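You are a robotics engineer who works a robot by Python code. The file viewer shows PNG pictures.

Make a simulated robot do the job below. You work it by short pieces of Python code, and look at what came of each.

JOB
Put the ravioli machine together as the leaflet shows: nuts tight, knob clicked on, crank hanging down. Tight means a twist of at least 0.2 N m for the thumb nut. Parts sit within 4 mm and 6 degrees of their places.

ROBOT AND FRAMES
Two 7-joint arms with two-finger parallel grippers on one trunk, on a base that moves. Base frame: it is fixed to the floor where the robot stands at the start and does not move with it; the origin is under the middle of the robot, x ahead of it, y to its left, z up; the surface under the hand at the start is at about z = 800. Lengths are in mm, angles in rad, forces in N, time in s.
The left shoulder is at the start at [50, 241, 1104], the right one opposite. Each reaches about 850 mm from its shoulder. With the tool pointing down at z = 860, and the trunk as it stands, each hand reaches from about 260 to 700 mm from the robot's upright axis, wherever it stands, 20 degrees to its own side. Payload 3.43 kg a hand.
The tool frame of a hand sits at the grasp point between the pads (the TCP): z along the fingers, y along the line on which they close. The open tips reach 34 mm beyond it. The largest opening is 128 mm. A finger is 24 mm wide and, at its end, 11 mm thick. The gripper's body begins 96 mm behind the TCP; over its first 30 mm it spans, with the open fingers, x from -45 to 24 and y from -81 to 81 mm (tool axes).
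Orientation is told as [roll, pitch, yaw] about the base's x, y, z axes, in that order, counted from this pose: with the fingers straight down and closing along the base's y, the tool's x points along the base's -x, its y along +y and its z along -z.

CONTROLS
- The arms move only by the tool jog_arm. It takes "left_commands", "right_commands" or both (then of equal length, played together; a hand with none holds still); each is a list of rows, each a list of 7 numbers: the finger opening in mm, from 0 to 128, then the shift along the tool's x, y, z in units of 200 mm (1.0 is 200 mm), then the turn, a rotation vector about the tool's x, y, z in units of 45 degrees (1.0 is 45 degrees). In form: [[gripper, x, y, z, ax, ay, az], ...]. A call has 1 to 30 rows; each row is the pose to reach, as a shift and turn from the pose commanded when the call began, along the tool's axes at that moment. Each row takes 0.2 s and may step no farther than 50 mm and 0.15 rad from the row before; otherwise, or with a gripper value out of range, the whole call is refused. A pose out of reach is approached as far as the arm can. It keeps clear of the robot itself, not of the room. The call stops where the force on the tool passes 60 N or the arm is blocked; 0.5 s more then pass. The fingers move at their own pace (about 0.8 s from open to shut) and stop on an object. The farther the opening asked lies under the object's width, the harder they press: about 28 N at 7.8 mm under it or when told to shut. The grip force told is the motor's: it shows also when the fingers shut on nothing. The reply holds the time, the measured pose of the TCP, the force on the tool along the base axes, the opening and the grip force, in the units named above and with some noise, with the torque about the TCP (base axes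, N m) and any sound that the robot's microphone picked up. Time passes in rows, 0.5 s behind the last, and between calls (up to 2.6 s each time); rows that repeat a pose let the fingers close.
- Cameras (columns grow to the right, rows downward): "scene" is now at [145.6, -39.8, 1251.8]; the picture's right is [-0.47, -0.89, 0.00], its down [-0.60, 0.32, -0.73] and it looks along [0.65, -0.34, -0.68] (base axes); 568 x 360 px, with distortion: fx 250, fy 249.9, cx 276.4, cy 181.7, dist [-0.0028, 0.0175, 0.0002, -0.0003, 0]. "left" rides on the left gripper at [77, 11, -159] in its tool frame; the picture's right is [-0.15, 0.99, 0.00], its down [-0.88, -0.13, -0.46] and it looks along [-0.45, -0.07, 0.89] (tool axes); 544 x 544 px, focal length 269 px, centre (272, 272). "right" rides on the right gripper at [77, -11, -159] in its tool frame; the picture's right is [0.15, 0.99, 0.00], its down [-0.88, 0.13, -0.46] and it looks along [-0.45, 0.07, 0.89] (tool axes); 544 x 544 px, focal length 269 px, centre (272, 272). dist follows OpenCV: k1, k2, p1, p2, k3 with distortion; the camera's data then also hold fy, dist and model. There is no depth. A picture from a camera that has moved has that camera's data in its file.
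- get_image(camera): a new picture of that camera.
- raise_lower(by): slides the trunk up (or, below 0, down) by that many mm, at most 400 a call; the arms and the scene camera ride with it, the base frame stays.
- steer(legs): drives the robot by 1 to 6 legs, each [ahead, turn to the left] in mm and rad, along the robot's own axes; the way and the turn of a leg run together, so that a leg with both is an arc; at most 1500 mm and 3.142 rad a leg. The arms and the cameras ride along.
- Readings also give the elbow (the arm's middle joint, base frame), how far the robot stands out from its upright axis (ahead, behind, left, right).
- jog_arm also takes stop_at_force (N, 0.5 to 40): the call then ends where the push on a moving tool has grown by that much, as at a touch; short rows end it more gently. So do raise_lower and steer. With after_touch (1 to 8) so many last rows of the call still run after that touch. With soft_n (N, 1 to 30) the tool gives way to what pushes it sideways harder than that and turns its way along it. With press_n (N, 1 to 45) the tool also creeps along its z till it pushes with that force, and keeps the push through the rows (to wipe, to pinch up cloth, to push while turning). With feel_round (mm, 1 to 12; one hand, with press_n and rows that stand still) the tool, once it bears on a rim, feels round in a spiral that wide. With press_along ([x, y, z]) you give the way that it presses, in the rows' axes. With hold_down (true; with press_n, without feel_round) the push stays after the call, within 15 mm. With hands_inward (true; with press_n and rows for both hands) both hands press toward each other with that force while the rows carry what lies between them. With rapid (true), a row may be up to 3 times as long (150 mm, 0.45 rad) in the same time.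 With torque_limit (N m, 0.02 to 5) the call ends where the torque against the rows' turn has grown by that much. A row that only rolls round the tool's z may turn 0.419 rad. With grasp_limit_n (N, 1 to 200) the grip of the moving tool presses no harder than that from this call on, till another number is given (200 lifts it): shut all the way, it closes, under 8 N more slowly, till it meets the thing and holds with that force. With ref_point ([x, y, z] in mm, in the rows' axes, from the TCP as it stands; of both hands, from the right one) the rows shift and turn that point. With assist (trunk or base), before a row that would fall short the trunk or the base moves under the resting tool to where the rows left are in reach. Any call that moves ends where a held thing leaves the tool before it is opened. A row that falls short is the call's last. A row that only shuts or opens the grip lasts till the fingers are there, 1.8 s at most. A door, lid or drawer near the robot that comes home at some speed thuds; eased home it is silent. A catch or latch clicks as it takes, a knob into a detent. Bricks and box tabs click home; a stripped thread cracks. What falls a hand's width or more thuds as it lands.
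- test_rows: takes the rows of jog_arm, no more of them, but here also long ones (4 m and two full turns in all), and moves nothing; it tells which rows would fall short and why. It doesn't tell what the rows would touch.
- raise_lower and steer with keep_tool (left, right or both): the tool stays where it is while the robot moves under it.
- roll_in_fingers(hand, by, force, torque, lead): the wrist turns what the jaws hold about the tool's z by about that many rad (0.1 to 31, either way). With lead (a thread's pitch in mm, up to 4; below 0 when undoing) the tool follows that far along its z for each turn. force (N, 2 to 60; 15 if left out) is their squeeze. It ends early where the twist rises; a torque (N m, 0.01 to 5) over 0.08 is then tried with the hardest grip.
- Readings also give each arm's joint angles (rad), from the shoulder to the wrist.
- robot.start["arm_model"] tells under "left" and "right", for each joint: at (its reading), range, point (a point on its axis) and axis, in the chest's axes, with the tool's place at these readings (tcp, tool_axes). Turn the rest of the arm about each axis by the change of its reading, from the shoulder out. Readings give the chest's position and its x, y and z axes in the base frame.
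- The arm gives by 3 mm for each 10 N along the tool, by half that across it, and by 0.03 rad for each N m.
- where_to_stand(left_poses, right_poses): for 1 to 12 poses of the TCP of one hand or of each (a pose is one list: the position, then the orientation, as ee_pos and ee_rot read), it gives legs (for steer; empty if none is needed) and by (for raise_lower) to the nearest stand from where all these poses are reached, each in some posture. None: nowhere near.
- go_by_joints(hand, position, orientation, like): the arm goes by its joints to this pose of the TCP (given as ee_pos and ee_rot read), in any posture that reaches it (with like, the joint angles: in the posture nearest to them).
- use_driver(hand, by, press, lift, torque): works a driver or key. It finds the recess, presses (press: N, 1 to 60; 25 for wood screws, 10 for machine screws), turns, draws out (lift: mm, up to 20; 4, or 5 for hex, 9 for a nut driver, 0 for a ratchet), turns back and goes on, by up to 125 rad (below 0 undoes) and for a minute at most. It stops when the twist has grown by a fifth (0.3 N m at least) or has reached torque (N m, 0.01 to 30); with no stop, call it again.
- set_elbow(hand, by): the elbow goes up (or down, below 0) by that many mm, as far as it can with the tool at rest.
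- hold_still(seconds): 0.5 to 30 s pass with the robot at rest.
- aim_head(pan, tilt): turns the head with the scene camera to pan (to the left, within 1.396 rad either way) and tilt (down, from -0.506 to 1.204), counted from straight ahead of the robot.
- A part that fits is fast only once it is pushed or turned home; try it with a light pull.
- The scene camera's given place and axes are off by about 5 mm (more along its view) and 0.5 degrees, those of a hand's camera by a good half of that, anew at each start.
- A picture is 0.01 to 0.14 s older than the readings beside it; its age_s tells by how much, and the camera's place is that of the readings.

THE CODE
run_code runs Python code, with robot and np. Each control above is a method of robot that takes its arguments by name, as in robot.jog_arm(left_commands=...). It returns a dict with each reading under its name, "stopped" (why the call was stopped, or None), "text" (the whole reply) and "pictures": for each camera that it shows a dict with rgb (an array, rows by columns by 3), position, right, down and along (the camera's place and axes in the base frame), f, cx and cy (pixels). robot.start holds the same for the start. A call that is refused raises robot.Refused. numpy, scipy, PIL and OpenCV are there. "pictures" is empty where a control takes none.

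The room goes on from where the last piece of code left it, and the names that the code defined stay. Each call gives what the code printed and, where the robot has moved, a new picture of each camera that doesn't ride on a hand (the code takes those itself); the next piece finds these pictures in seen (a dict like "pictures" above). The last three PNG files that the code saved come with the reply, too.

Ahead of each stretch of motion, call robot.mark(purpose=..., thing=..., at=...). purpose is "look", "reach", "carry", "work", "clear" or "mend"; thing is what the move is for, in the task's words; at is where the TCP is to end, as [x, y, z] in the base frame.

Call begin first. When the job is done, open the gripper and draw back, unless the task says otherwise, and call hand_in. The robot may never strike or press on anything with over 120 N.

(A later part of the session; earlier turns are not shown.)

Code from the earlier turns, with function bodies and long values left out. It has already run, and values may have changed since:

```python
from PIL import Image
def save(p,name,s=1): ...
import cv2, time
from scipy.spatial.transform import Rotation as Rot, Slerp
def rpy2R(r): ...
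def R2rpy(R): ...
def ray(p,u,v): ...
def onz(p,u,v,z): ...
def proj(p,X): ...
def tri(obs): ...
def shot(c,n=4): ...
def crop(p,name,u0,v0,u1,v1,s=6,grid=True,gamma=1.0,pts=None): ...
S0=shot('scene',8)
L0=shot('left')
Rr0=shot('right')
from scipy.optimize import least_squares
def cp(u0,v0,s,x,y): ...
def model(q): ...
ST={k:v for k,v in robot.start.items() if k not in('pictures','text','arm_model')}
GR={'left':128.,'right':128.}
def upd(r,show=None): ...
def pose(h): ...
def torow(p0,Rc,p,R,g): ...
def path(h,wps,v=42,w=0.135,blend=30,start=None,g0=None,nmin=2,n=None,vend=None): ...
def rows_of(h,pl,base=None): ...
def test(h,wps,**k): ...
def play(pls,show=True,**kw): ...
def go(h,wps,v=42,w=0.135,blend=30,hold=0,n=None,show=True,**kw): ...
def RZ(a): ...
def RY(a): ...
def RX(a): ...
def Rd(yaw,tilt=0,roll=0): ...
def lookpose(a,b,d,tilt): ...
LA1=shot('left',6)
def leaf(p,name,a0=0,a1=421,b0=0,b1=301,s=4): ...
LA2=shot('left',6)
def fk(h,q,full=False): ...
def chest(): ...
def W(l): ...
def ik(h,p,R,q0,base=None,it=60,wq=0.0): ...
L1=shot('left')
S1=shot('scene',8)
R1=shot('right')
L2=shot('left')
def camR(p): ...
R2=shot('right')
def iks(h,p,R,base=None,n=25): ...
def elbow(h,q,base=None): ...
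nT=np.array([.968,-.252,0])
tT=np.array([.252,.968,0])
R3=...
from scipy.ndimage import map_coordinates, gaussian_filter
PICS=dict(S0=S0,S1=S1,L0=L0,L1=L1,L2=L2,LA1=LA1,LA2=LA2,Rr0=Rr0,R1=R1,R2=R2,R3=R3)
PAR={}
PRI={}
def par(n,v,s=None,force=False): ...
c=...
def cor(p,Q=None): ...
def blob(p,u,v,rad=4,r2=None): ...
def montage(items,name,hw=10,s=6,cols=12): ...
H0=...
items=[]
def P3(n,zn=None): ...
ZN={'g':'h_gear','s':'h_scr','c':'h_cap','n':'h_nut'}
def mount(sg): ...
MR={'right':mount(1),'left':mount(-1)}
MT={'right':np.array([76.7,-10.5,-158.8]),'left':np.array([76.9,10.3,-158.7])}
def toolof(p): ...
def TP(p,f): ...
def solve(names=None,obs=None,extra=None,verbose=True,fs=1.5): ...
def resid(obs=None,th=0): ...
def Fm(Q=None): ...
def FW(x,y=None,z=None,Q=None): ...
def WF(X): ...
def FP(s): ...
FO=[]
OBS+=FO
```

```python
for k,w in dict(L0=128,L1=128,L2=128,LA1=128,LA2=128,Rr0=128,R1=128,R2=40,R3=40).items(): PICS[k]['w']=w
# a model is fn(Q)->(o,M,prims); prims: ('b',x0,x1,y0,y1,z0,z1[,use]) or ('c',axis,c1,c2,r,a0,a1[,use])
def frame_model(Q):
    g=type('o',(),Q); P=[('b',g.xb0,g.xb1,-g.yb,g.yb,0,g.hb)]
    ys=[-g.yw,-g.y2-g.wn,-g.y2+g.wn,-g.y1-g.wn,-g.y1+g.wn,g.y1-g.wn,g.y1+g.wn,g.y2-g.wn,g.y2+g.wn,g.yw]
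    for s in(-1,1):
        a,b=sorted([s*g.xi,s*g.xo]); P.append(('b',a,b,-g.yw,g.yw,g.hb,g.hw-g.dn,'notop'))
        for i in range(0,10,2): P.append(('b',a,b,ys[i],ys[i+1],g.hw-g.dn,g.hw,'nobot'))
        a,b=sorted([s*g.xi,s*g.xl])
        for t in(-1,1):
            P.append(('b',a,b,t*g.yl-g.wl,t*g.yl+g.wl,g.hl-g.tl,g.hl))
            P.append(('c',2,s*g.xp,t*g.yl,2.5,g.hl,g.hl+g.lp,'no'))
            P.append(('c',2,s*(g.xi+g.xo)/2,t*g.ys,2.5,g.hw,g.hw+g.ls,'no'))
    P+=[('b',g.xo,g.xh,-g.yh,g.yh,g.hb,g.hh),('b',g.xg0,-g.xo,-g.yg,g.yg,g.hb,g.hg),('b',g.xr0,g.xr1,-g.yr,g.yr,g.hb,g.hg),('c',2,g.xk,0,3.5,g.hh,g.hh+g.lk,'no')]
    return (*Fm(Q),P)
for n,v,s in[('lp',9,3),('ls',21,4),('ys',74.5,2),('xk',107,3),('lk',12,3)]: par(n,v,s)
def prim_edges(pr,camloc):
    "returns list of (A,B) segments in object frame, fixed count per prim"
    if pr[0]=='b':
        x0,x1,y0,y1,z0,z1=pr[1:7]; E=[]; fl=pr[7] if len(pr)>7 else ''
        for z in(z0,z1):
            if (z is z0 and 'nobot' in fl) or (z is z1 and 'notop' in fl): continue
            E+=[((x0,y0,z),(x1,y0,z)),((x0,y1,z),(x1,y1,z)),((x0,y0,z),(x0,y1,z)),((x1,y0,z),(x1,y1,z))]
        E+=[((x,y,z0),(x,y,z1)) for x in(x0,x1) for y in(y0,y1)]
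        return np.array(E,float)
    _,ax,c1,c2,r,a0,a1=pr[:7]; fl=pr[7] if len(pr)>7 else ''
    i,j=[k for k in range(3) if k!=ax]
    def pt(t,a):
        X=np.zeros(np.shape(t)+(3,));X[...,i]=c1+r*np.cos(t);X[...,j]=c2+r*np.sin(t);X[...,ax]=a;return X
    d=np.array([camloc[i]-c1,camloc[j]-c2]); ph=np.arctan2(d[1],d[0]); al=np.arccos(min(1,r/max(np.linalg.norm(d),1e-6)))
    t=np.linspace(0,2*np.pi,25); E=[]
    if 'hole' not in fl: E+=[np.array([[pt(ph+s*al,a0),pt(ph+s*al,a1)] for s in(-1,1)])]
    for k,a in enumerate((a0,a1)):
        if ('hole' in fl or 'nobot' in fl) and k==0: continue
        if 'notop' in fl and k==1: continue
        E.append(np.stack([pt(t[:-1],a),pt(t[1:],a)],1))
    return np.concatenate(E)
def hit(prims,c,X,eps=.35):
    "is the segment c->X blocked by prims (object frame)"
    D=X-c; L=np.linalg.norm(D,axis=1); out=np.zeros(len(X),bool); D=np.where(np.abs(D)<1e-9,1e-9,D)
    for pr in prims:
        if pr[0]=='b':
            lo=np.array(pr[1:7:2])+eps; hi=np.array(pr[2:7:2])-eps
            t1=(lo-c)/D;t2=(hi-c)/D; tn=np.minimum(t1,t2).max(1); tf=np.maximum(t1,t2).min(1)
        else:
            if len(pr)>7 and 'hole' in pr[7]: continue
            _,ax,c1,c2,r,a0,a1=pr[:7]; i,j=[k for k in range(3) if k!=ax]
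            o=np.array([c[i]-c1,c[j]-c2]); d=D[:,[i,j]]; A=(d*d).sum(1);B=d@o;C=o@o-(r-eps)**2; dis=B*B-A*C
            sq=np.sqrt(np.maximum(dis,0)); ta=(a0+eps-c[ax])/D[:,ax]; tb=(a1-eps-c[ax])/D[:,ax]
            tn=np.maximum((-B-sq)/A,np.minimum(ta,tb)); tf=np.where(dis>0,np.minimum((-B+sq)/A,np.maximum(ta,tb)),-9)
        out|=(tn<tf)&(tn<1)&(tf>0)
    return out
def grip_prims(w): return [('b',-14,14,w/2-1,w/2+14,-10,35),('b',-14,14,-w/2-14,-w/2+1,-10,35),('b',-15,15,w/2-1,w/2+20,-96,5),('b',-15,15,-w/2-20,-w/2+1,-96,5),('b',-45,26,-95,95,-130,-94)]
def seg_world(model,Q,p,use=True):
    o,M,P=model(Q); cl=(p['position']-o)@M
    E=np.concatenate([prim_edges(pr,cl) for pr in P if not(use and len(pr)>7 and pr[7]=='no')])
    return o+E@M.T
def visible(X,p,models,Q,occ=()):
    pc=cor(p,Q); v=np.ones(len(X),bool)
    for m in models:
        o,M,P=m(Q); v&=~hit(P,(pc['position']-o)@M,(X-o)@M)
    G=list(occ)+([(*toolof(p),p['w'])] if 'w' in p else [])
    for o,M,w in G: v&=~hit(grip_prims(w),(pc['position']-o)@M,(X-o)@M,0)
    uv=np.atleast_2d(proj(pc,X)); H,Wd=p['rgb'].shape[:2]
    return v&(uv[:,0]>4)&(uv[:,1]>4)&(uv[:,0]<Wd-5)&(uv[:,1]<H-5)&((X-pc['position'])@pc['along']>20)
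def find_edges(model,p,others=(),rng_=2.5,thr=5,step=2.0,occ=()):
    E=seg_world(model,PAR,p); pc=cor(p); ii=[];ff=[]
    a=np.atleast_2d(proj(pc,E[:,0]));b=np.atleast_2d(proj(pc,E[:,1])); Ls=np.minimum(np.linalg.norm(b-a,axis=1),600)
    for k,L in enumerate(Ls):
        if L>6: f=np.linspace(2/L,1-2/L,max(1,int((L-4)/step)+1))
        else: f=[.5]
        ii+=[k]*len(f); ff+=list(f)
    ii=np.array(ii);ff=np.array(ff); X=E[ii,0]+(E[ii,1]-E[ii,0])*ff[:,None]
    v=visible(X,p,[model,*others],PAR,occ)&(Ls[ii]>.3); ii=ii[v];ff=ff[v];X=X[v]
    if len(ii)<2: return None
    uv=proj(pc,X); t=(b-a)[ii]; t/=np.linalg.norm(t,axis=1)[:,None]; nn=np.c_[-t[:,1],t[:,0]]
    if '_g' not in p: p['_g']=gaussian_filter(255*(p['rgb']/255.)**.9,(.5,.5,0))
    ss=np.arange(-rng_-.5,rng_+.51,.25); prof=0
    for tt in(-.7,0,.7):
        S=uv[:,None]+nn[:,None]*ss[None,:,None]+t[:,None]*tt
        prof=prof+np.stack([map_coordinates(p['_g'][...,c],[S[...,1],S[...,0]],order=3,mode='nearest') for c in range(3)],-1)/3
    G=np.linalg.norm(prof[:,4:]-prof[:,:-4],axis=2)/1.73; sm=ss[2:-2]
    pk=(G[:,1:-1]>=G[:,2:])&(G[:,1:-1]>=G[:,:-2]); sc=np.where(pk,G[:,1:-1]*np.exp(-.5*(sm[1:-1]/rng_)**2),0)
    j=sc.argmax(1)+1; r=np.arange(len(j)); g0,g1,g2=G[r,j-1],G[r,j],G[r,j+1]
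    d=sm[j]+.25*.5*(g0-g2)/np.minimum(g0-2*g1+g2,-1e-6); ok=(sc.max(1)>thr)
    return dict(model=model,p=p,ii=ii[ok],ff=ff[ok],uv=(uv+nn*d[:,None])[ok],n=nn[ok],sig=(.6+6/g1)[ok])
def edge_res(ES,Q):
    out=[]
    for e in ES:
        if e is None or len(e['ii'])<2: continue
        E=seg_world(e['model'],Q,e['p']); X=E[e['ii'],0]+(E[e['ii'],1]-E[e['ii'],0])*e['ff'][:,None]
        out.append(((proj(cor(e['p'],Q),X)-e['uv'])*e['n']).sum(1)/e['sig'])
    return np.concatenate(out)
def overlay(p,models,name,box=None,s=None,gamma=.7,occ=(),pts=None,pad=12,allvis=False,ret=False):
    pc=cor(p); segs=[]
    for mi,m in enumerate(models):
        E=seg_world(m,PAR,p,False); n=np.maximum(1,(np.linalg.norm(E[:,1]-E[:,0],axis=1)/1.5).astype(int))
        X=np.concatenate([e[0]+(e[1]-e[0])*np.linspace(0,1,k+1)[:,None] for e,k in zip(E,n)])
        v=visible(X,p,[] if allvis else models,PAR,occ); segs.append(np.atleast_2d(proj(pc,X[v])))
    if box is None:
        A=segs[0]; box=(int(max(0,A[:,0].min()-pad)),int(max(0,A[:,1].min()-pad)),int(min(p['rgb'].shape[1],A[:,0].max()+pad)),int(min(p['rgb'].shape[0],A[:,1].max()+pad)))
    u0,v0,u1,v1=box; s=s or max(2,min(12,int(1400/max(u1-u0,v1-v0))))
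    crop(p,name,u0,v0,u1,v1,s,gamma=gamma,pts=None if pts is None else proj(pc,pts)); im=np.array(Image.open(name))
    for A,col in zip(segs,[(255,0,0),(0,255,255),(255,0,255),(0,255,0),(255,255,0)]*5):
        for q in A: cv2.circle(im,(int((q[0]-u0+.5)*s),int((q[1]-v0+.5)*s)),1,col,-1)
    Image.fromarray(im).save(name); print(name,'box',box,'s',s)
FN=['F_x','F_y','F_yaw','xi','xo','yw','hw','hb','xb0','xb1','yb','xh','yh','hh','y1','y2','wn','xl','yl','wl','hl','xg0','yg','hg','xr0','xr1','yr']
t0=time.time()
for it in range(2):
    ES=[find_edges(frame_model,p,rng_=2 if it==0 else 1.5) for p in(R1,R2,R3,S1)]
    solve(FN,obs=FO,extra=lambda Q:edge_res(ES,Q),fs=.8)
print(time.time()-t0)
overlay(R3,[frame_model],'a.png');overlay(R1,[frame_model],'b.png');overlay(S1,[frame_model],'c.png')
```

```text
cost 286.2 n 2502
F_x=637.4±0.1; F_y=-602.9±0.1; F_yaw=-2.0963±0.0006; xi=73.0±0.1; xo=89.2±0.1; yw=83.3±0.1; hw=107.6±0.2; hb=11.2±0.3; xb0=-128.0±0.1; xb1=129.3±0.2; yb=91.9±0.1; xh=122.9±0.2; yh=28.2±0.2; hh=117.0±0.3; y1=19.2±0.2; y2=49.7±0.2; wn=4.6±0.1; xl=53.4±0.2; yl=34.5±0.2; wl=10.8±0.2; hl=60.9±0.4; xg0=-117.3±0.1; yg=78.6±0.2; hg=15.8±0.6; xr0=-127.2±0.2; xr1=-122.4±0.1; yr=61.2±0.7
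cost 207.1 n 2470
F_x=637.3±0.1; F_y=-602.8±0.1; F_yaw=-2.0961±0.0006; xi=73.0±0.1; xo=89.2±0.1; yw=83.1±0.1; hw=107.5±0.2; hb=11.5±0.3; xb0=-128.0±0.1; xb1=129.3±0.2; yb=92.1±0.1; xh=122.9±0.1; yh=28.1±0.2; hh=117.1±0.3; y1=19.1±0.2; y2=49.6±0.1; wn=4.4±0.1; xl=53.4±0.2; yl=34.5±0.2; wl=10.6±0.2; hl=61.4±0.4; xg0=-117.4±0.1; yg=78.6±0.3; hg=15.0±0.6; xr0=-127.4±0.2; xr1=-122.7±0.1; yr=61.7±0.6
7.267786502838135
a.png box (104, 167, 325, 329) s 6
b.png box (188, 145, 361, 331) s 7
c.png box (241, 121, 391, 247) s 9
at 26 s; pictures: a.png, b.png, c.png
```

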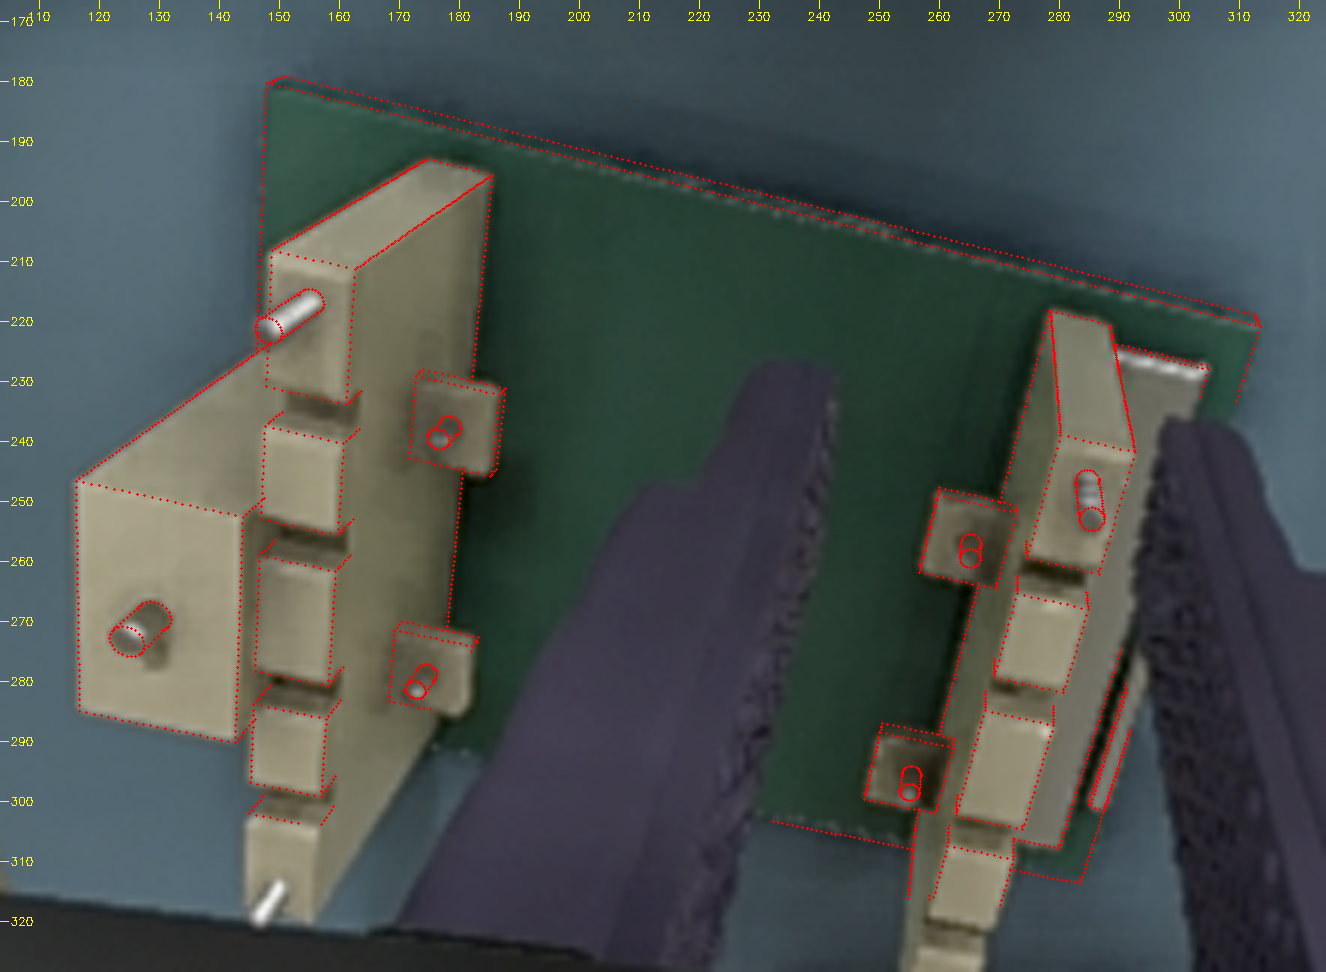

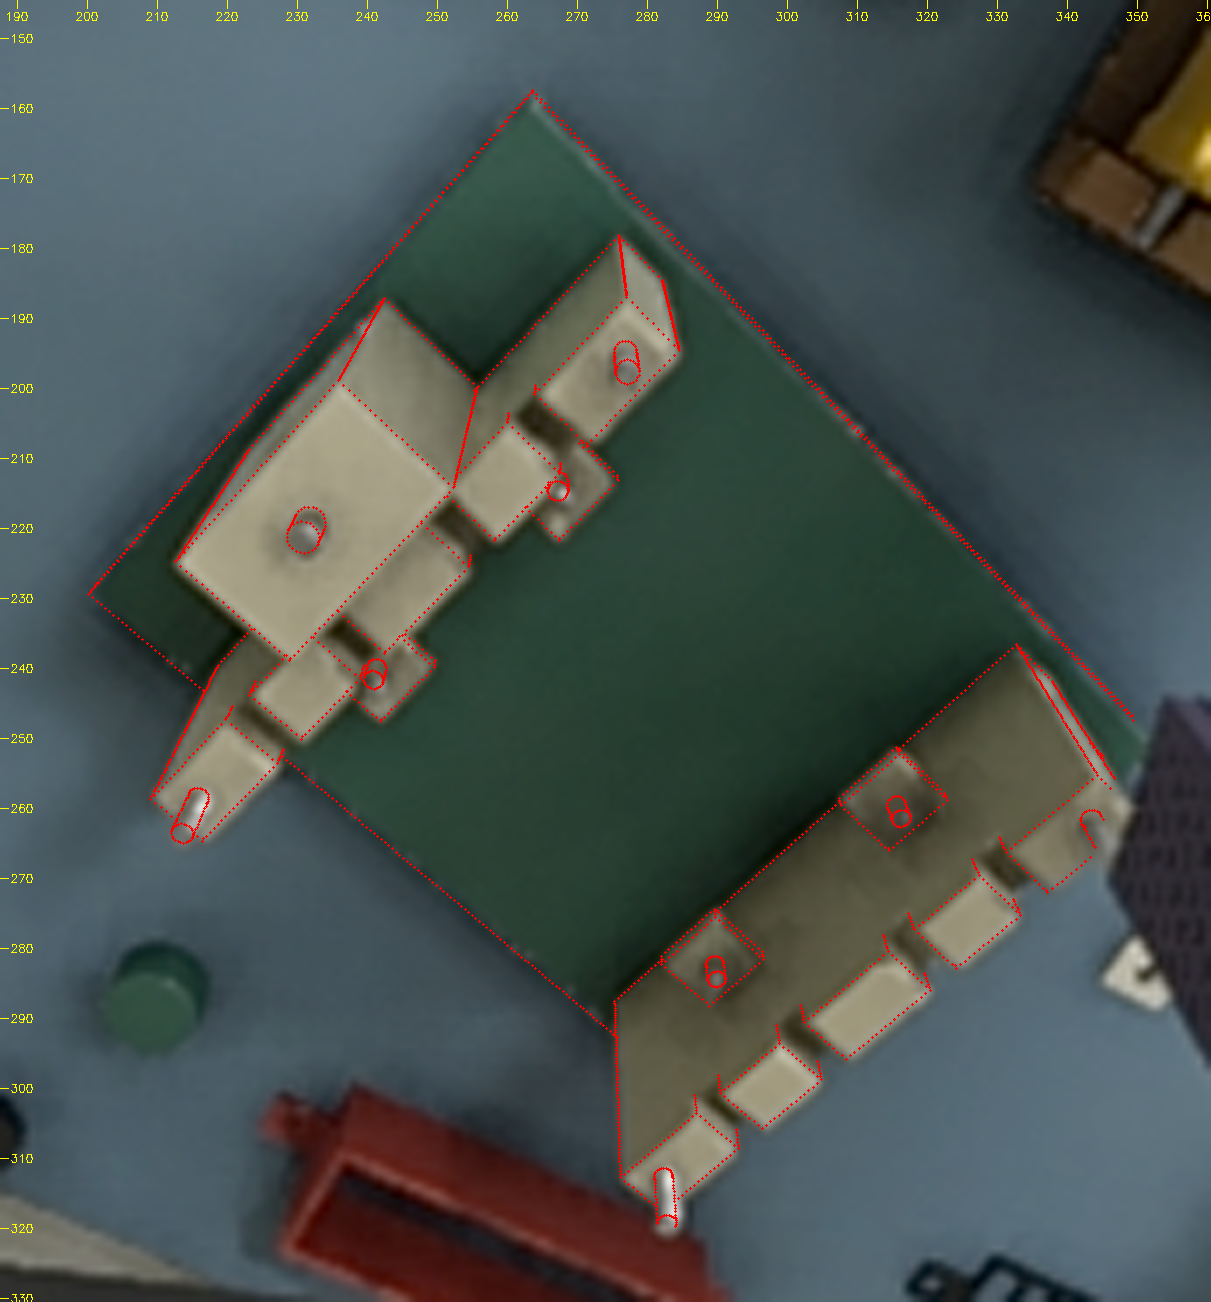

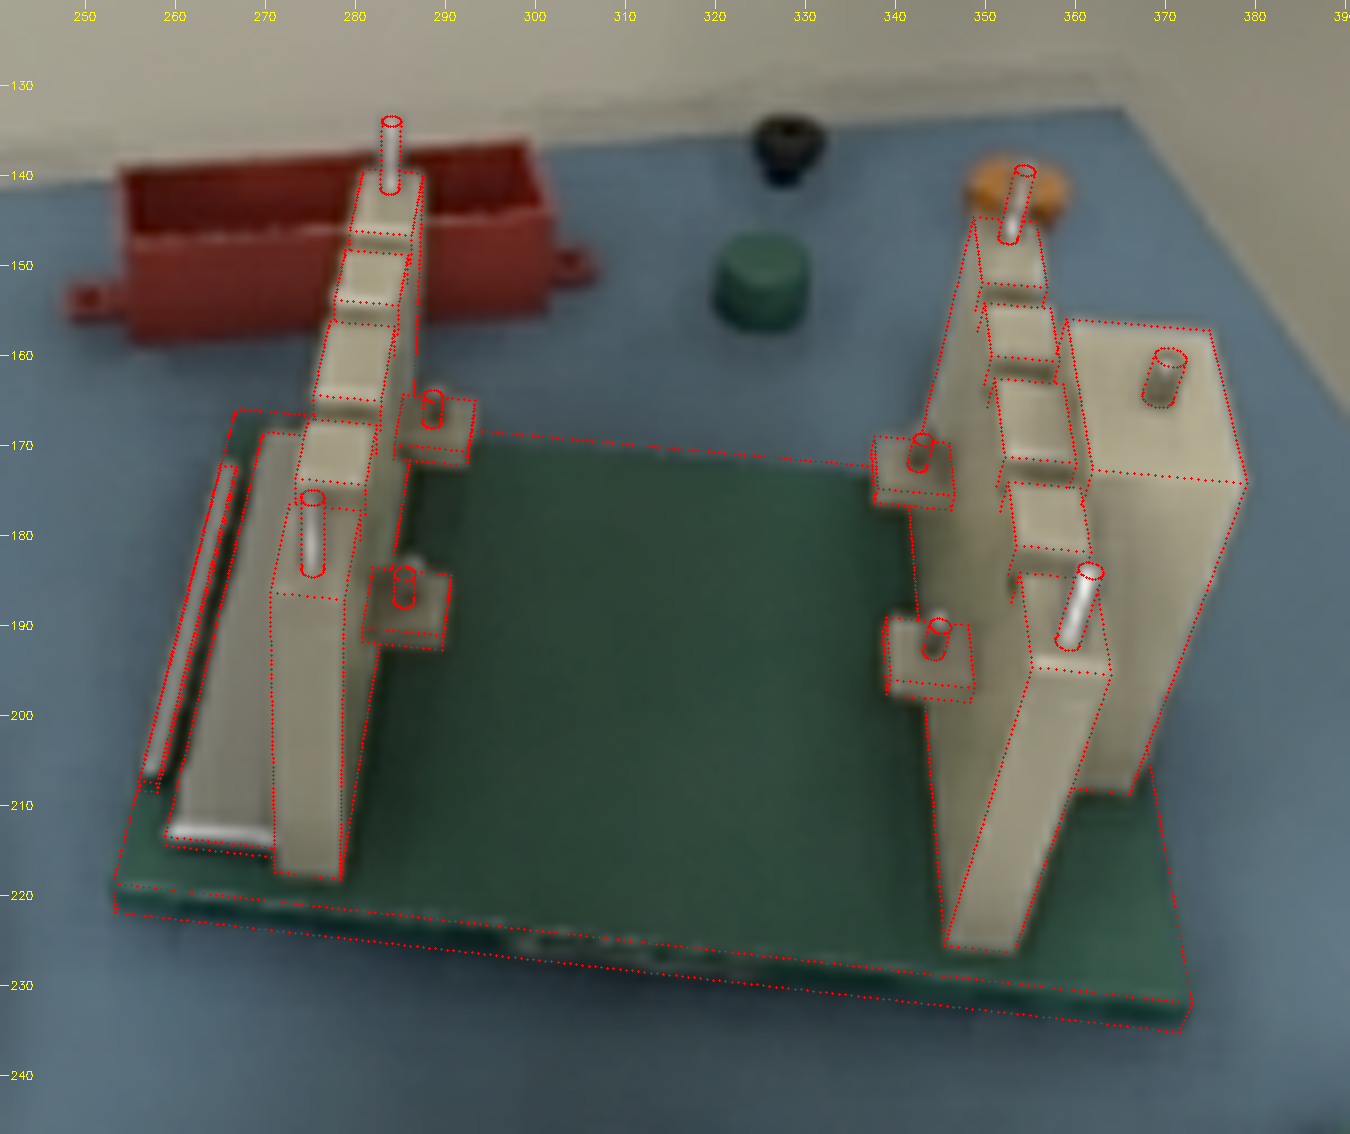

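```python
def Om(n,Q):
    c,s=np.cos(Q[n+'_yaw']),np.sin(Q[n+'_yaw']); return np.array([Q[n+'_x'],Q[n+'_y'],Q['tz']]),np.array([[c,-s,0],[s,c,0],[0,0,1]])
def setobj(n,a,b):
    a=np.array(a);b=np.array(b); par(n+'_x',(a[0]+b[0])/2,20,True);par(n+'_y',(a[1]+b[1])/2,20,True);par(n+'_yaw',np.arctan2(b[1]-a[1],b[0]-a[0]),.2,True)
def xy(n): return (PAR[n+'_x'],PAR[n+'_y'])
for n,v,s in[('sL',71,3),('sW',10,2),('sT',5,1.5),('rL',50,4),('rW',3,1.5),('rH',16,5),('sh',63,1.5),('shr',3,1),('cL',83,3),('cW',8,2),('cT',6,1.5),('cp',34.3,1),('cpl',10,3),('ch',74.5,1.5)]: par(n,v,s)
def scr_prims(Q):
    g=type('o',(),Q); return [('b',-g.sL,g.sL,-g.sW,g.sW,0,g.sT),('b',-g.rL,g.rL,-g.rW,g.rW,g.sT,g.rH),('c',2,-g.sh,0,g.shr,0,g.sT,'hole'),('c',2,g.sh,0,g.shr,0,g.sT,'hole')]
def cap_prims(Q):
    g=type('o',(),Q); return [('b',-g.cL,g.cL,-g.cW,g.cW,0,g.cT),('c',2,-g.ch,0,g.shr,0,g.cT,'hole'),('c',2,g.ch,0,g.shr,0,g.cT,'hole'),('c',2,-g.cp,0,2.5,g.cT,g.cT+g.cpl,'no'),('c',2,g.cp,0,2.5,g.cT,g.cT+g.cpl,'no')]
def mk(n,f): return lambda Q:(*Om(n,Q),f(Q))
setobj('SC2',xy('s2a'),xy('s2b'));setobj('SC1',xy('s1a'),xy('s1b'));setobj('CP1',xy('c1a'),xy('c1b'))
mSC1,mSC2,mCP1=mk('SC1',scr_prims),mk('SC2',scr_prims),mk('CP1',cap_prims)
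def XY(n): return [n+'_x',n+'_y',n+'_yaw']
for it in range(3):
    ES=[find_edges(m,p,rng_=[2.5,1.5,1.2][it]) for m,ps in((mSC2,(R1,R2,R3,S1)),(mSC1,(R1,R3,L0,L2,S0)),(mCP1,(R1,R3,L0,L2,S1))) for p in ps]
    solve(XY('SC1')+XY('SC2')+XY('CP1')+['sL','sW','sT','rL','rW','rH','sh','shr','cL','cW','cT','ch'],obs=[],extra=lambda Q:edge_res(ES,Q),fs=.8,verbose=it==2)
overlay(R3,[mSC2],'a.png');overlay(L2,[mSC1,mCP1],'b.png',pad=30);overlay(S0,[mSC1,mCP1],'c.png',pad=30)
```

```text
cost 242.6 n 2621
SC1_x=477.7±0.1; SC1_y=-96.3±0.1; SC1_yaw=1.3364±0.0015; SC2_x=639.1±0.1; SC2_y=-400.9±0.1; SC2_yaw=-0.2568±0.0012; CP1_x=535.2±0.1; CP1_y=-140.9±0.1; CP1_yaw=1.3942±0.0011; sL=72.0±0.1; sW=10.9±0.1; sT=3.1±0.2; rL=49.4±0.3; rW=2.8±0.1; rH=16.8±0.2; sh=63.0±0.1; shr=3.0±0.1; cL=82.7±0.2; cW=8.2±0.1; cT=5.9±0.2; ch=73.5±0.1
a.png box (320, 162, 366, 274) s 12
b.png box (222, 188, 375, 268) s 9
c.png box (159, 190, 288, 273) s 10
at 26 s; pictures: a.png, b.png, c.png
```

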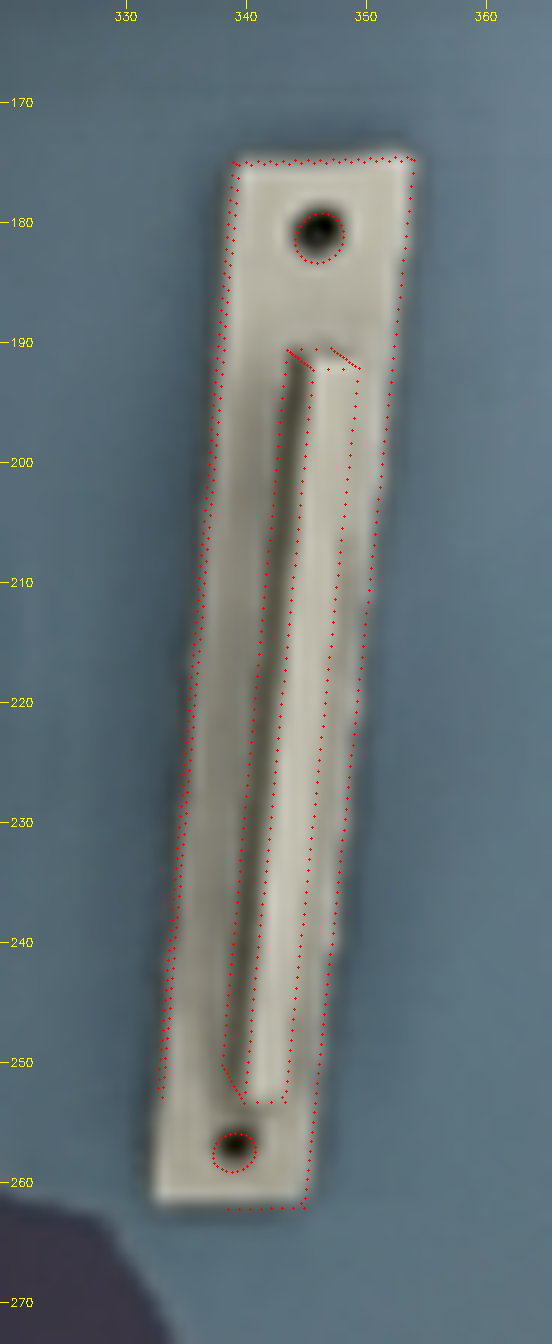

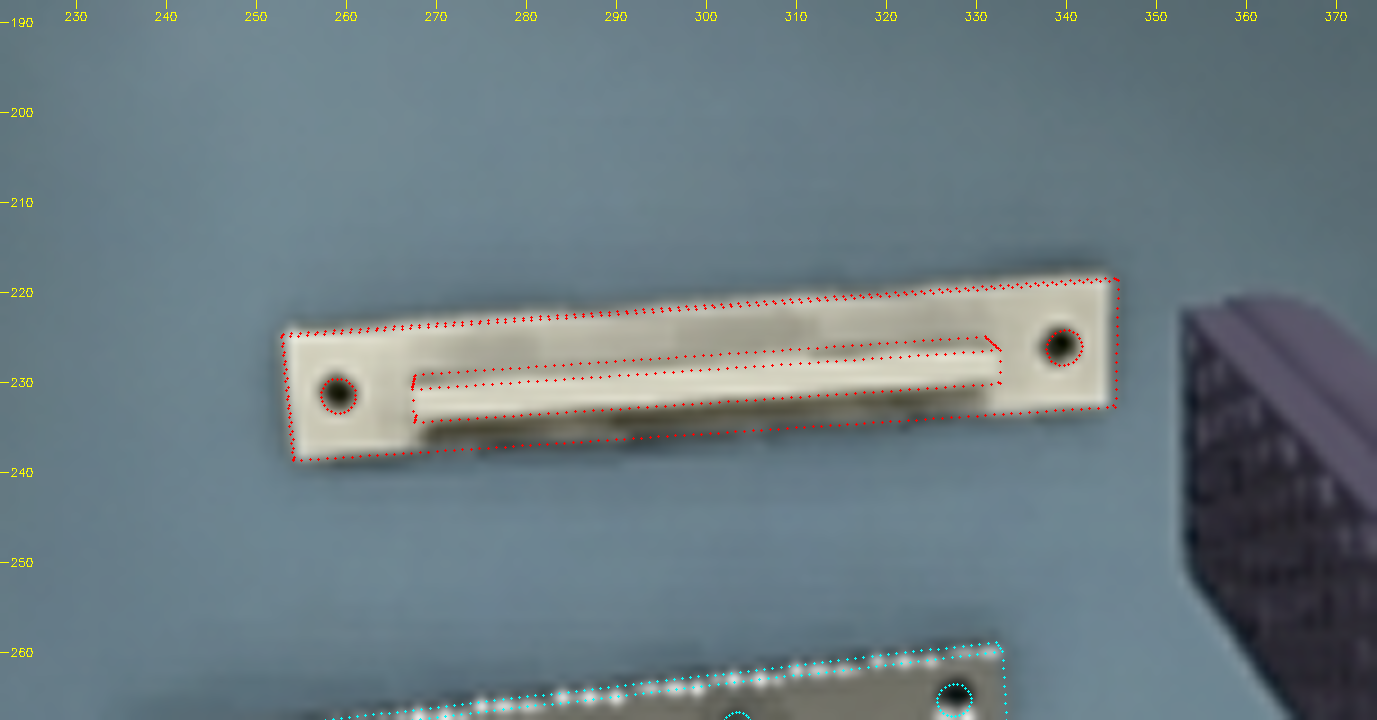

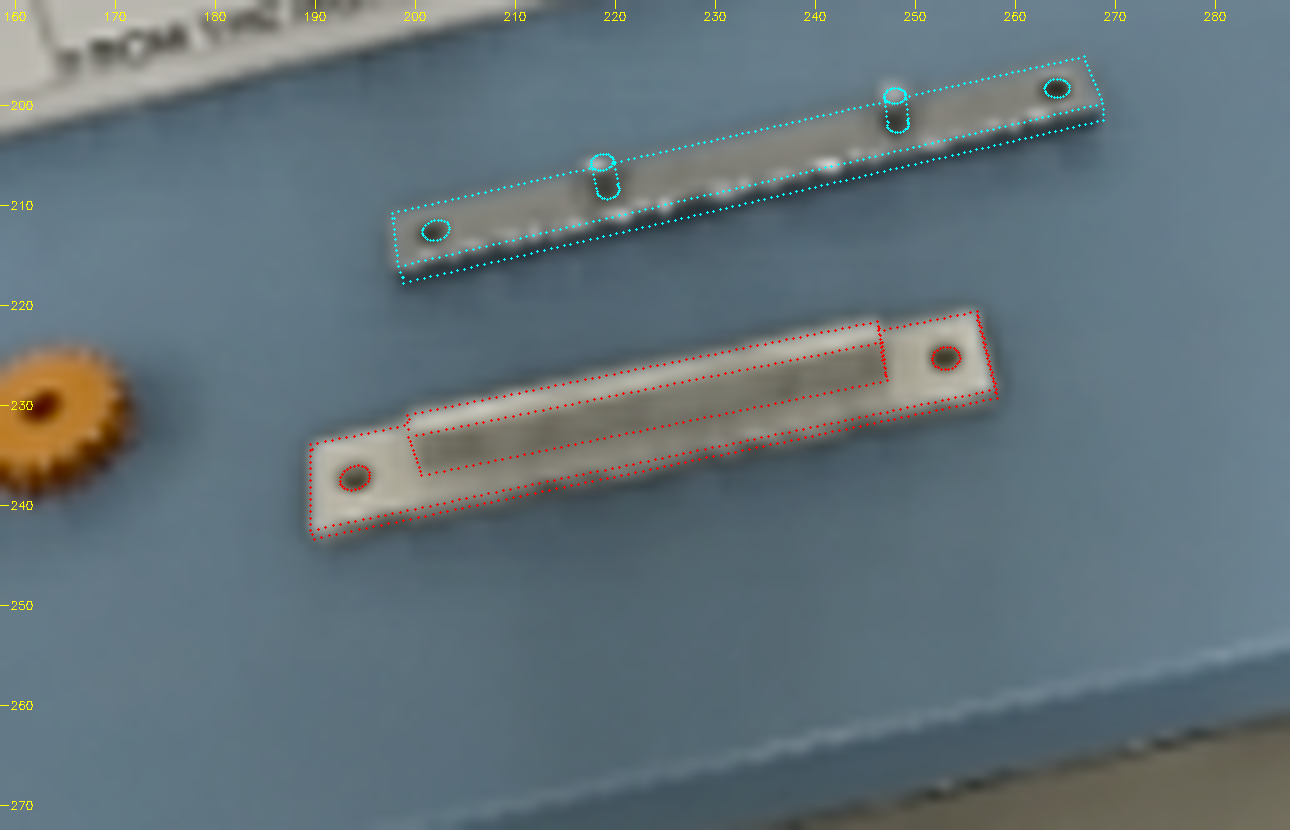

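```python
LO=[]
for n,v,s in[('Lx',650,20),('Ly',110,20),('Lyaw',-.13,.05),('Lt_r',.51,.05),('Lw',420,3),('Lh',300,5)]: par(n,v,s)
def LP(a,b):
    def f(Q):
        ex=np.array([np.sin(Q['Lyaw']),-np.cos(Q['Lyaw']),0]); n=np.array([np.cos(Q['Lyaw']),np.sin(Q['Lyaw']),0]); ey=n*np.sin(Q['Lt_r'])+np.array([0,0,1])*np.cos(Q['Lt_r'])
        return np.array([Q['Lx'],Q['Ly'],Q['tz']+2])+ex*a*Q['Lw']+ey*b*Q['Lh']
    return f
for p,a,b,u,v in [(S0,0,0,*c[0]),(S0,1,0,*c[1]),(S0,1,1,*c[2]),(S0,0,1,*c[3]),(S1,1,0,580/3-.5,767/3-.5),(S1,1,1,471/3-.5,294/3-.5),(R3,1,0,797/2-.5,345/2-.5),(R3,1,1,1022/2-.5,774/2-.5),(LA1,1,1,122/2-.5,575/2-.5),(LA1,0,1,1031/2-.5,449/2-.5),(R1,1,0,418.7,249.7)]:
    LO.append((p,LP(a,b),u,v,.7,f'L{a}{b}'+p['name']))
solve(['Lx','Ly','Lyaw','Lt_r','Lw','Lh'],obs=LO);resid(LO)
LC=np.array([LP(a,b)(PAR) for a,b in[(0,0),(1,0),(1,1),(0,1)]]);print(LC)
def boxpts(x0,x1,y0,y1,z0,z1,d=10):
    g=[np.linspace(a,b,max(2,int((b-a)/d)+1)) for a,b in((x0,x1),(y0,y1),(z0,z1))]
    X=np.stack(np.meshgrid(*g,indexing='ij'),-1).reshape(-1,3)
    return X[(np.isclose(X,[x0,y0,z0])|np.isclose(X,[x1,y1,z1])).any(1)]
def handpts(h,w,fingers=True):
    cy=MT[h][1]
    P=[boxpts(-45,26,-max(78,w/2+20),max(78,w/2+20),-126,-96),boxpts(-48,38,-78,78,-175,-126),boxpts(50,105,cy-26,cy+26,-195,-140)]
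    if fingers:
        for s in(-1,1):
            P+=[boxpts(-12,12,*sorted([s*w/2,s*(w/2+11)]),0,34,4),boxpts(-13,13,*sorted([s*w/2,s*(w/2+17)]),-96,0,6)]
    return np.concatenate(P)
def sd_box(X,b):
    lo=np.array(b[0::2]);hi=np.array(b[1::2]); d=np.maximum(lo-X,X-hi)
    return np.linalg.norm(np.maximum(d,0),axis=1)+np.minimum(d.max(1),0)
def sd_prims(X,P):
    out=np.full(len(X),1e9)
    for pr in P:
        if pr[0]=='b': b=pr[1:7]
        else:
            if len(pr)>7 and 'hole' in pr[7]: continue
            _,ax,c1,c2,r,a0,a1=pr[:7]; i,j=[k for k in range(3) if k!=ax]
            d=np.c_[np.hypot(X[:,i]-c1,X[:,j]-c2)-r,np.maximum(a0-X[:,ax],X[:,ax]-a1)]
            out=np.minimum(out,np.linalg.norm(np.maximum(d,0),axis=1)+np.minimum(d.max(1),0)); continue
        out=np.minimum(out,sd_box(X,b))
    return out
lex=(LC[1]-LC[0])/PAR['Lw'];ley=(LC[3]-LC[0])/PAR['Lh']; lM=np.c_[lex,ley,np.cross(lex,ley)]; lMf=np.c_[lex,np.cross([0,0,1],lex),[0,0,1]]
OBST={'leaflet':lambda Q:(LC[0],lM,[('b',0,421,0,301,-5,1)]),'lstand':lambda Q:(LC[0],lMf,[('b',0,421,0,192,-3,3),('b',80,340,120,185,0,170)]),'frame':frame_model,
 'wall':lambda Q:(np.zeros(3),np.c_[nT,tT,[0,0,1]],[('b',1062,1200,-2000,2000,0,3000),('b',-1000,1200,-1200,-1030,0,3000)]),'table':lambda Q:(np.zeros(3),np.c_[nT,tT,[0,0,1]],[('b',403,1046,-662,617,770,801)])}
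def clear(h,p,R,w,q=None,base=None,fingers=True,skip=()):
    X=np.array(p,float)+handpts(h,w,fingers)@R.T; rad=np.zeros(len(X))
    A=[np.array(p)-R[:,2]*s for s in np.arange(200,250,12)]
    if q is not None:
        if base is None: cpos,cR=chest()
        else: cpos,cR=np.array([base[0],base[1],base[3] if len(base)>3 else 1103.]),RZ(base[2])
        pp=fk(h,q,True)[2]@cR.T+cpos
        A+=[pp[1]+(pp[3]-pp[1])*s for s in np.linspace(0,1,15)]+[pp[3]+(pp[5]-pp[3])*s for s in np.linspace(0,1,15)]
    X=np.r_[X,A]; rad=np.r_[rad,np.full(len(A),52.)]; out={}
    for n,m in OBST.items():
        if n in skip: continue
        o,M,P=m(PAR); out[n]=round(float((sd_prims((X-o)@M,P)-rad).min()),1)
    return out
def tipat(X,R,d=34): return np.array(X,float)-R[:,2]*d
for tilt in(0,10,15,20):
    R=Rd(-14.7,tilt); p=tipat([639.1,-400.9,809+12*np.sin(np.radians(tilt))],R); q,e,a=ik('right',p,R,ST['right_joint angles']); print(tilt,clear('right',p,R,30,q),q)
```

```text
Traceback (most recent call last):
  File "code25", line 9, in <module>
    for p,a,b,u,v in [(S0,0,0,*c[0]),(S0,1,0,*c[1]),(S0,1,1,*c[2]),(S0,0,1,*c[3]),(S1,1,0,580/3-.5,767/3-.5),(S1,1,1,471/3-.5,294/3-.5),(R3,1,0,797/2-.5,345/2-.5),(R3,1,1,1022/2-.5,774/2-.5),(LA1,1,1,122/2-.5,575/2-.5),(LA1,0,1,1031/2-.5,449/2-.5),(R1,1,0,418.7,249.7)]:
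        ^^^^^^^^^
ValueError: not enough values to unpack (expected 5, got 4)
at 26 s; pictures: none, as the robot has not moved
```

```python
cL_=[cp(60,45,6,338,1010),cp(60,45,6,1353,765),cp(60,45,6,1235,48),cp(60,45,6,25,175)]
LO=[]
for p,a,b,u,v in [(S0,0,0,*cL_[0]),(S0,1,0,*cL_[1]),(S0,1,1,*cL_[2]),(S0,0,1,*cL_[3]),(S1,1,0,580/3-.5,767/3-.5),(S1,1,1,471/3-.5,294/3-.5),(R3,1,0,797/2-.5,345/2-.5),(R3,1,1,1022/2-.5,774/2-.5),(LA1,1,1,122/2-.5,575/2-.5),(LA1,0,1,1031/2-.5,449/2-.5),(R1,1,0,418.7,249.7)]:
    LO.append((p,LP(a,b),u,v,.7,f'L{a}{b}'+p['name']))
solve(['Lx','Ly','Lyaw','Lt_r','Lw','Lh'],obs=LO);resid(LO)
LC=np.array([LP(a,b)(PAR) for a,b in[(0,0),(1,0),(1,1),(0,1)]]);print(LC)
def boxpts(x0,x1,y0,y1,z0,z1,d=10):
    g=[np.linspace(a,b,max(2,int((b-a)/d)+1)) for a,b in((x0,x1),(y0,y1),(z0,z1))]
    X=np.stack(np.meshgrid(*g,indexing='ij'),-1).reshape(-1,3)
    return X[(np.isclose(X,[x0,y0,z0])|np.isclose(X,[x1,y1,z1])).any(1)]
def handpts(h,w,fingers=True):
    cy=MT[h][1]
    P=[boxpts(-45,26,-max(78,w/2+20),max(78,w/2+20),-126,-96),boxpts(-48,38,-78,78,-175,-126),boxpts(50,105,cy-26,cy+26,-195,-140)]
    if fingers:
        for s in(-1,1):
            P+=[boxpts(-12,12,*sorted([s*w/2,s*(w/2+11)]),0,34,3),boxpts(-13,13,*sorted([s*w/2,s*(w/2+17)]),-96,0,6)]
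    return np.concatenate(P)
def sd_box(X,b):
    lo=np.array(b[0::2]);hi=np.array(b[1::2]); d=np.maximum(lo-X,X-hi)
    return np.linalg.norm(np.maximum(d,0),axis=1)+np.minimum(d.max(1),0)
def sd_prims(X,P):
    out=np.full(len(X),1e9)
    for pr in P:
        if pr[0]=='b': b=pr[1:7]
        else:
            if len(pr)>7 and 'hole' in pr[7]: continue
            _,ax,c1,c2,r,a0,a1=pr[:7]; i,j=[k for k in range(3) if k!=ax]
            d=np.c_[np.hypot(X[:,i]-c1,X[:,j]-c2)-r,np.maximum(a0-X[:,ax],X[:,ax]-a1)]
            out=np.minimum(out,np.linalg.norm(np.maximum(d,0),axis=1)+np.minimum(d.max(1),0)); continue
        out=np.minimum(out,sd_box(X,b))
    return out
lex=(LC[1]-LC[0])/PAR['Lw'];ley=(LC[3]-LC[0])/PAR['Lh']; lM=np.c_[lex,ley,np.cross(lex,ley)]; lMf=np.c_[lex,np.cross([0,0,1],lex),[0,0,1]]
OBST={'leaflet':lambda Q:(LC[0],lM,[('b',0,421,0,301,-5,1)]),'lstand':lambda Q:(LC[0],lMf,[('b',0,421,0,192,-3,3),('b',80,340,120,185,0,170)]),'frame':frame_model,
 'wall':lambda Q:(np.zeros(3),np.c_[nT,tT,[0,0,1]],[('b',1062,1200,-2000,2000,0,3000),('b',-1000,1200,-1200,-1030,0,3000)]),'table':lambda Q:(np.zeros(3),np.c_[nT,tT,[0,0,1]],[('b',403,1046,-662,617,770,801)])}
def clear(h,p,R,w,q=None,base=None,fingers=True,skip=()):
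    X=np.array(p,float)+handpts(h,w,fingers)@R.T; rad=np.zeros(len(X))
    A=[np.array(p)-R[:,2]*s for s in np.arange(200,250,12)]
    if q is not None:
        if base is None: cpos,cR=chest()
        else: cpos,cR=np.array([base[0],base[1],base[3] if len(base)>3 else 1103.]),RZ(base[2])
        pp=fk(h,q,True)[2]@cR.T+cpos
        A+=[pp[1]+(pp[3]-pp[1])*s for s in np.linspace(0,1,15)]+[pp[3]+(pp[5]-pp[3])*s for s in np.linspace(0,1,15)]
    X=np.r_[X,A]; rad=np.r_[rad,np.full(len(A),52.)]; out={}
    for n,m in OBST.items():
        if n in skip: continue
        o,M,P=m(PAR); out[n]=round(float((sd_prims((X-o)@M,P)-rad).min()),1)
    return out
def tipat(X,R,d=34): return np.array(X,float)-R[:,2]*d
for tilt in(0,10,15,20):
    R=Rd(-14.7,tilt); p=tipat([639.1,-400.9,809+12*np.sin(np.radians(tilt))],R); q,e,a=ik('right',p,R,ST['right_joint angles']); print(tilt,clear('right',p,R,30,q),q)
S2=shot('scene');S2['cam']='scene';S2['name']='S2'
o,R=toolof(R3); overlay(S2,[lambda Q:(o,R,[('b',-45,26,-78,78,-126,-96),('b',-48,38,-78,78,-175,-126),('b',-12,12,20,31,0,34),('b',-12,12,-31,-20,0,34)])],'a.png',box=(200,0,400,170))
```

```text
cost 3.2 n 28
Lx=643.3±1.4; Ly=106.7±1.0; Lyaw=-0.1345±0.0026; Lt_r=0.5244±0.0028; Lw=418.7±1.0; Lh=300.8±0.5
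L00S0:[-0.4 -0.1]; L10S0:[0.3 0. ]; L11S0:[ 0.1 -0.1]; L01S0:[ 0.1 -1.1]; L10S1:[0.  0.1]; L11S1:[ 0.3 -0.6]; L10R3:[-0.2  0.3]; L11R3:[0.7 0.1]; L11LA1:[-0.1 -0.3]; L01LA1:[-0.  -0.9]; L10R1:[-0.  -0.4]
[[ 643.29  106.68  805.32]
 [ 587.16 -308.26  805.32]
 [ 736.4  -328.45 1065.7 ]
 [ 792.53   86.49 1065.7 ]]
0 {'leaflet': 5.7, 'lstand': 55.3, 'frame': 19.3, 'wall': 290.3, 'table': 8.0} [ 1.8   0.44 -1.98  1.56 -1.35  1.27 -1.75]
10 {'leaflet': 6.2, 'lstand': 55.3, 'frame': 20.9, 'wall': 320.4, 'table': 8.0} [ 1.86  0.44 -2.03  1.74 -1.54  1.21 -1.53]
15 {'leaflet': 6.3, 'lstand': 55.3, 'frame': 22.0, 'wall': 330.7, 'table': 8.0} [ 1.89  0.43 -2.06  1.81 -1.64  1.19 -1.41]
20 {'leaflet': 11.2, 'lstand': 55.4, 'frame': 21.9, 'wall': 331.0, 'table': 8.0} [ 1.91  0.41 -2.09  1.88 -1.74  1.19 -1.29]
a.png box (200, 0, 400, 170) s 7
at 26 s; pictures: a.png
```

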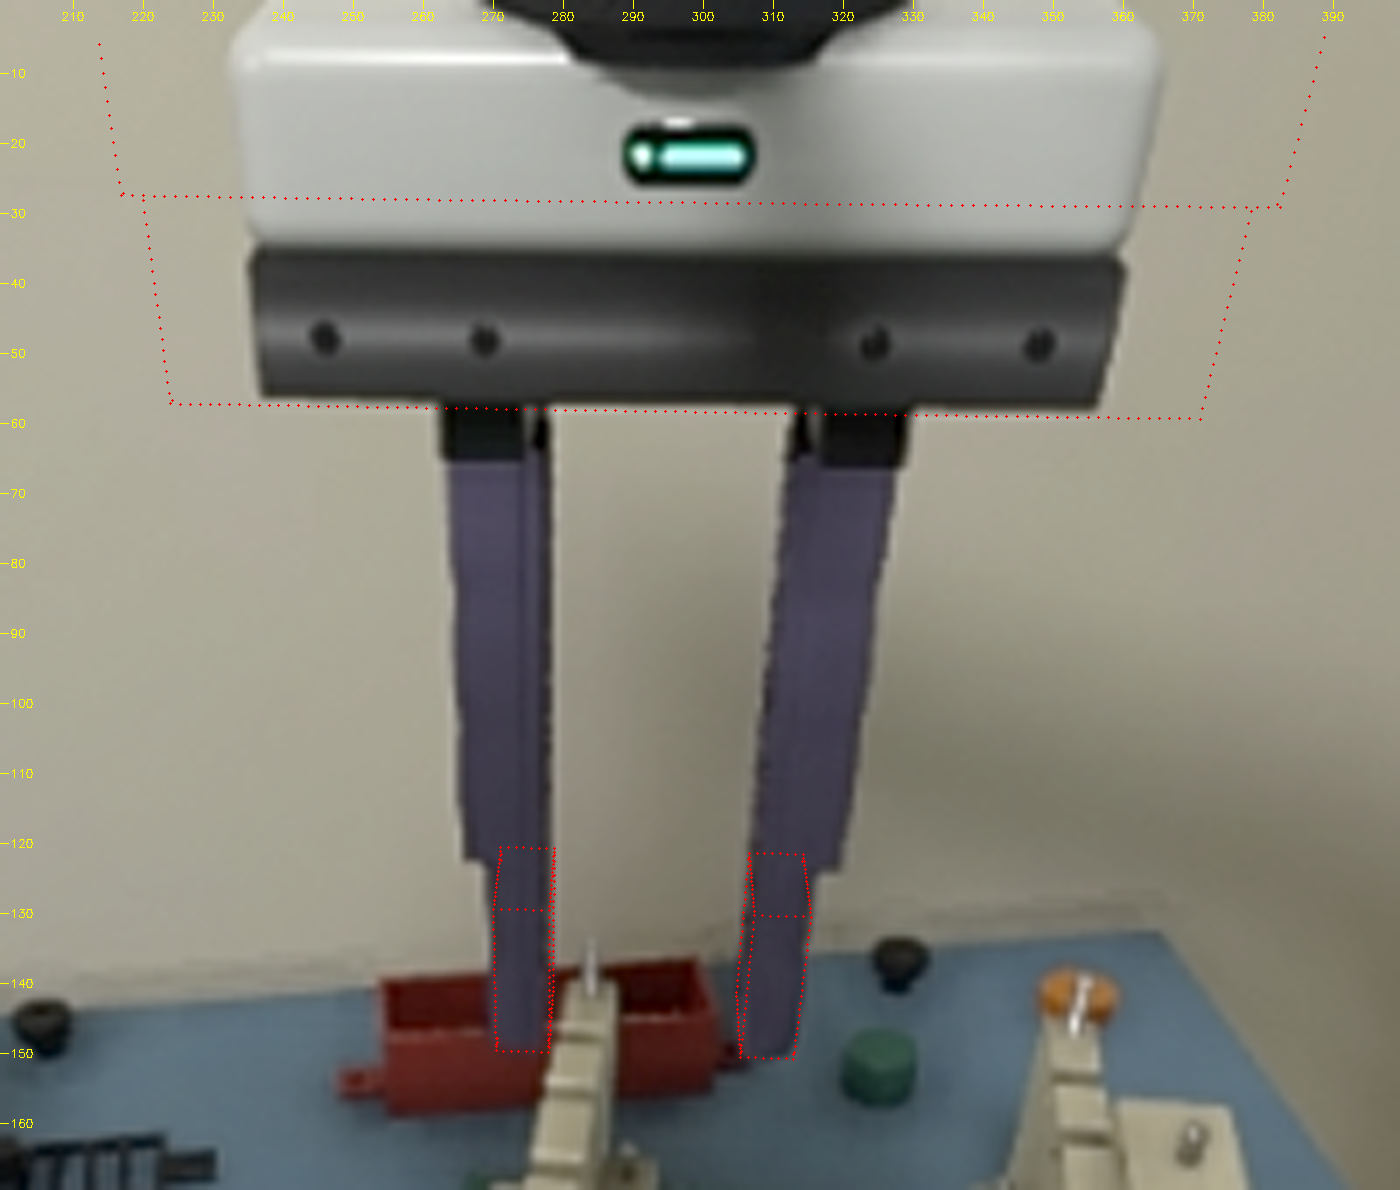

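```python
def handpts(h,w,fingers=True):
    cy=MT[h][1]; b=max(66,w/2+18)
    P=[boxpts(-45,26,-b,b,-126,-96),boxpts(-48,38,-66,66,-175,-126),boxpts(50,105,cy-26,cy+26,-195,-140)]
    if fingers:
        for s in(-1,1):
            P+=[boxpts(-12,12,*sorted([s*w/2,s*(w/2+11)]),0,34,3),boxpts(-13,13,*sorted([s*w/2,s*(w/2+18)]),-96,2,6)]
    return np.concatenate(P)
CMD={'right':(np.array([560,-500,1070.]),Rd(-25)),'left':None}
NP=[10]
def pic(h,n=3):
    p=shot(h,n); p['cam']=h; NP[0]+=1; p['name']=f'{h[0].upper()}{NP[0]}'; PICS[p['name']]=p
    if h!='scene': p['w']=ST[h+'_width']
    return p
def tool(h):
    p=robot.get_image(camera=h)['pictures'][h]; p['cam']=h; return toolof(p)
def err(h):
    p,R=tool(h); pc,Rc=CMD[h]; return p-pc,Rot.from_matrix(R@Rc.T).as_rotvec()
def cmd(h):
    if CMD[h] is None: CMD[h]=tool(h)
    return CMD[h]
def play(pls,show=True,**kw):
    N=max(len(v) for v in pls.values())
    pls={h:v+[v[-1]]*(N-len(v)) for h,v in pls.items()}
    nch=int(np.ceil(N/30)); sz=int(np.ceil(N/nch))
    for i in range(0,N,sz):
        a={h+'_commands':rows_of(h,v[i:i+sz],cmd(h)) for h,v in pls.items()}
        r=robot.jog_arm(**a,**kw)
        odd=r['stopped'] or 'out of reach' in r['text'] or any(k in kw for k in('press_n','soft_n','ref_point'))
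        for h,v in pls.items(): GR[h]=v[i:i+sz][-1][2]; CMD[h]=None if odd else v[i:i+sz][-1][:2]
        last=i+sz>=N or odd
        upd(r,(list(pls)[0] if len(pls)==1 else 'both') if show and last else None)
        if odd and (r['stopped'] or 'out of reach' in r['text']): break
    if show:
        for h in pls:
            if CMD[h] is not None: e=err(h); print('   err',e[0],e[1]*1000)
    return r
def plan(h,wps,v=42,w=0.135,blend=30,hold=0,n=None):
    pl=path(h,wps,v=v,w=w,blend=blend,n=n,start=cmd(h)); return pl+[pl[-1]]*hold
def tst(h,pl):
    if len(pl)>30: pl=[pl[int(round(i))] for i in np.linspace(0,len(pl)-1,30)]
    return robot.test_rows(**{h+'_commands':rows_of(h,pl,cmd(h))})['text']
def sweep(h,pl,skip=(),fingers=True):
    q=np.array(ST[h+'_joint angles']); out={}
    for p,R,g in pl:
        q,e,a=ik(h,p,R,q,it=15)
        for k,v in clear(h,p,R,g,q,skip=skip,fingers=fingers).items(): out[k]=min(out.get(k,1e9),v)
    return out
def go(h,wps,v=42,w=0.135,blend=30,hold=0,n=None,show=True,check=True,**kw):
    pl=plan(h,wps,v,w,blend,hold,n)
    if check:
        t=tst(h,pl)
        if 'every row is in reach' not in t: raise RuntimeError(t)
    return play({h:pl},show=show,**kw)
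print(err('right'))
R=Rd(np.degrees(PAR['SC2_yaw'])); pg=tipat([*xy('SC2'),809],R)
T=[(pg+[-25,-15,110],R,26),(pg+[0,0,35],R,26)]
pl=plan('right',T); print(sweep('right',pl),tst('right',pl))
robot.mark(purpose='reach',thing='scraper bar',at=list(pg))
go('right',T)
R4=pic('right'); overlay(R4,[mSC2],'a.png',pad=60)
```

```text
(array([0.14, 0.33, 0.52]), array([-0.,  0.,  0.]))
{'leaflet': 20.1, 'lstand': 67.5, 'frame': 34.8, 'wall': 290.3, 'table': 43.0} every row is in reach
R t 27.5 p [640.0, -400.3, 876.9] r [-0.001, 0.003, -0.256] F [-0.3, -0.6, 0.0] T [0.0, 0.0, 0.0] w 25.8 g 0.1 stop: None
   > right joints allow a turn about the tool's z of: [5.061, -1.222]
   err [ 0.62  0.52 -0.62] [-3.68  3.3   0.25]
a.png box (187, 79, 355, 359) s 5
at 28 s; pictures: scene, a.png
```

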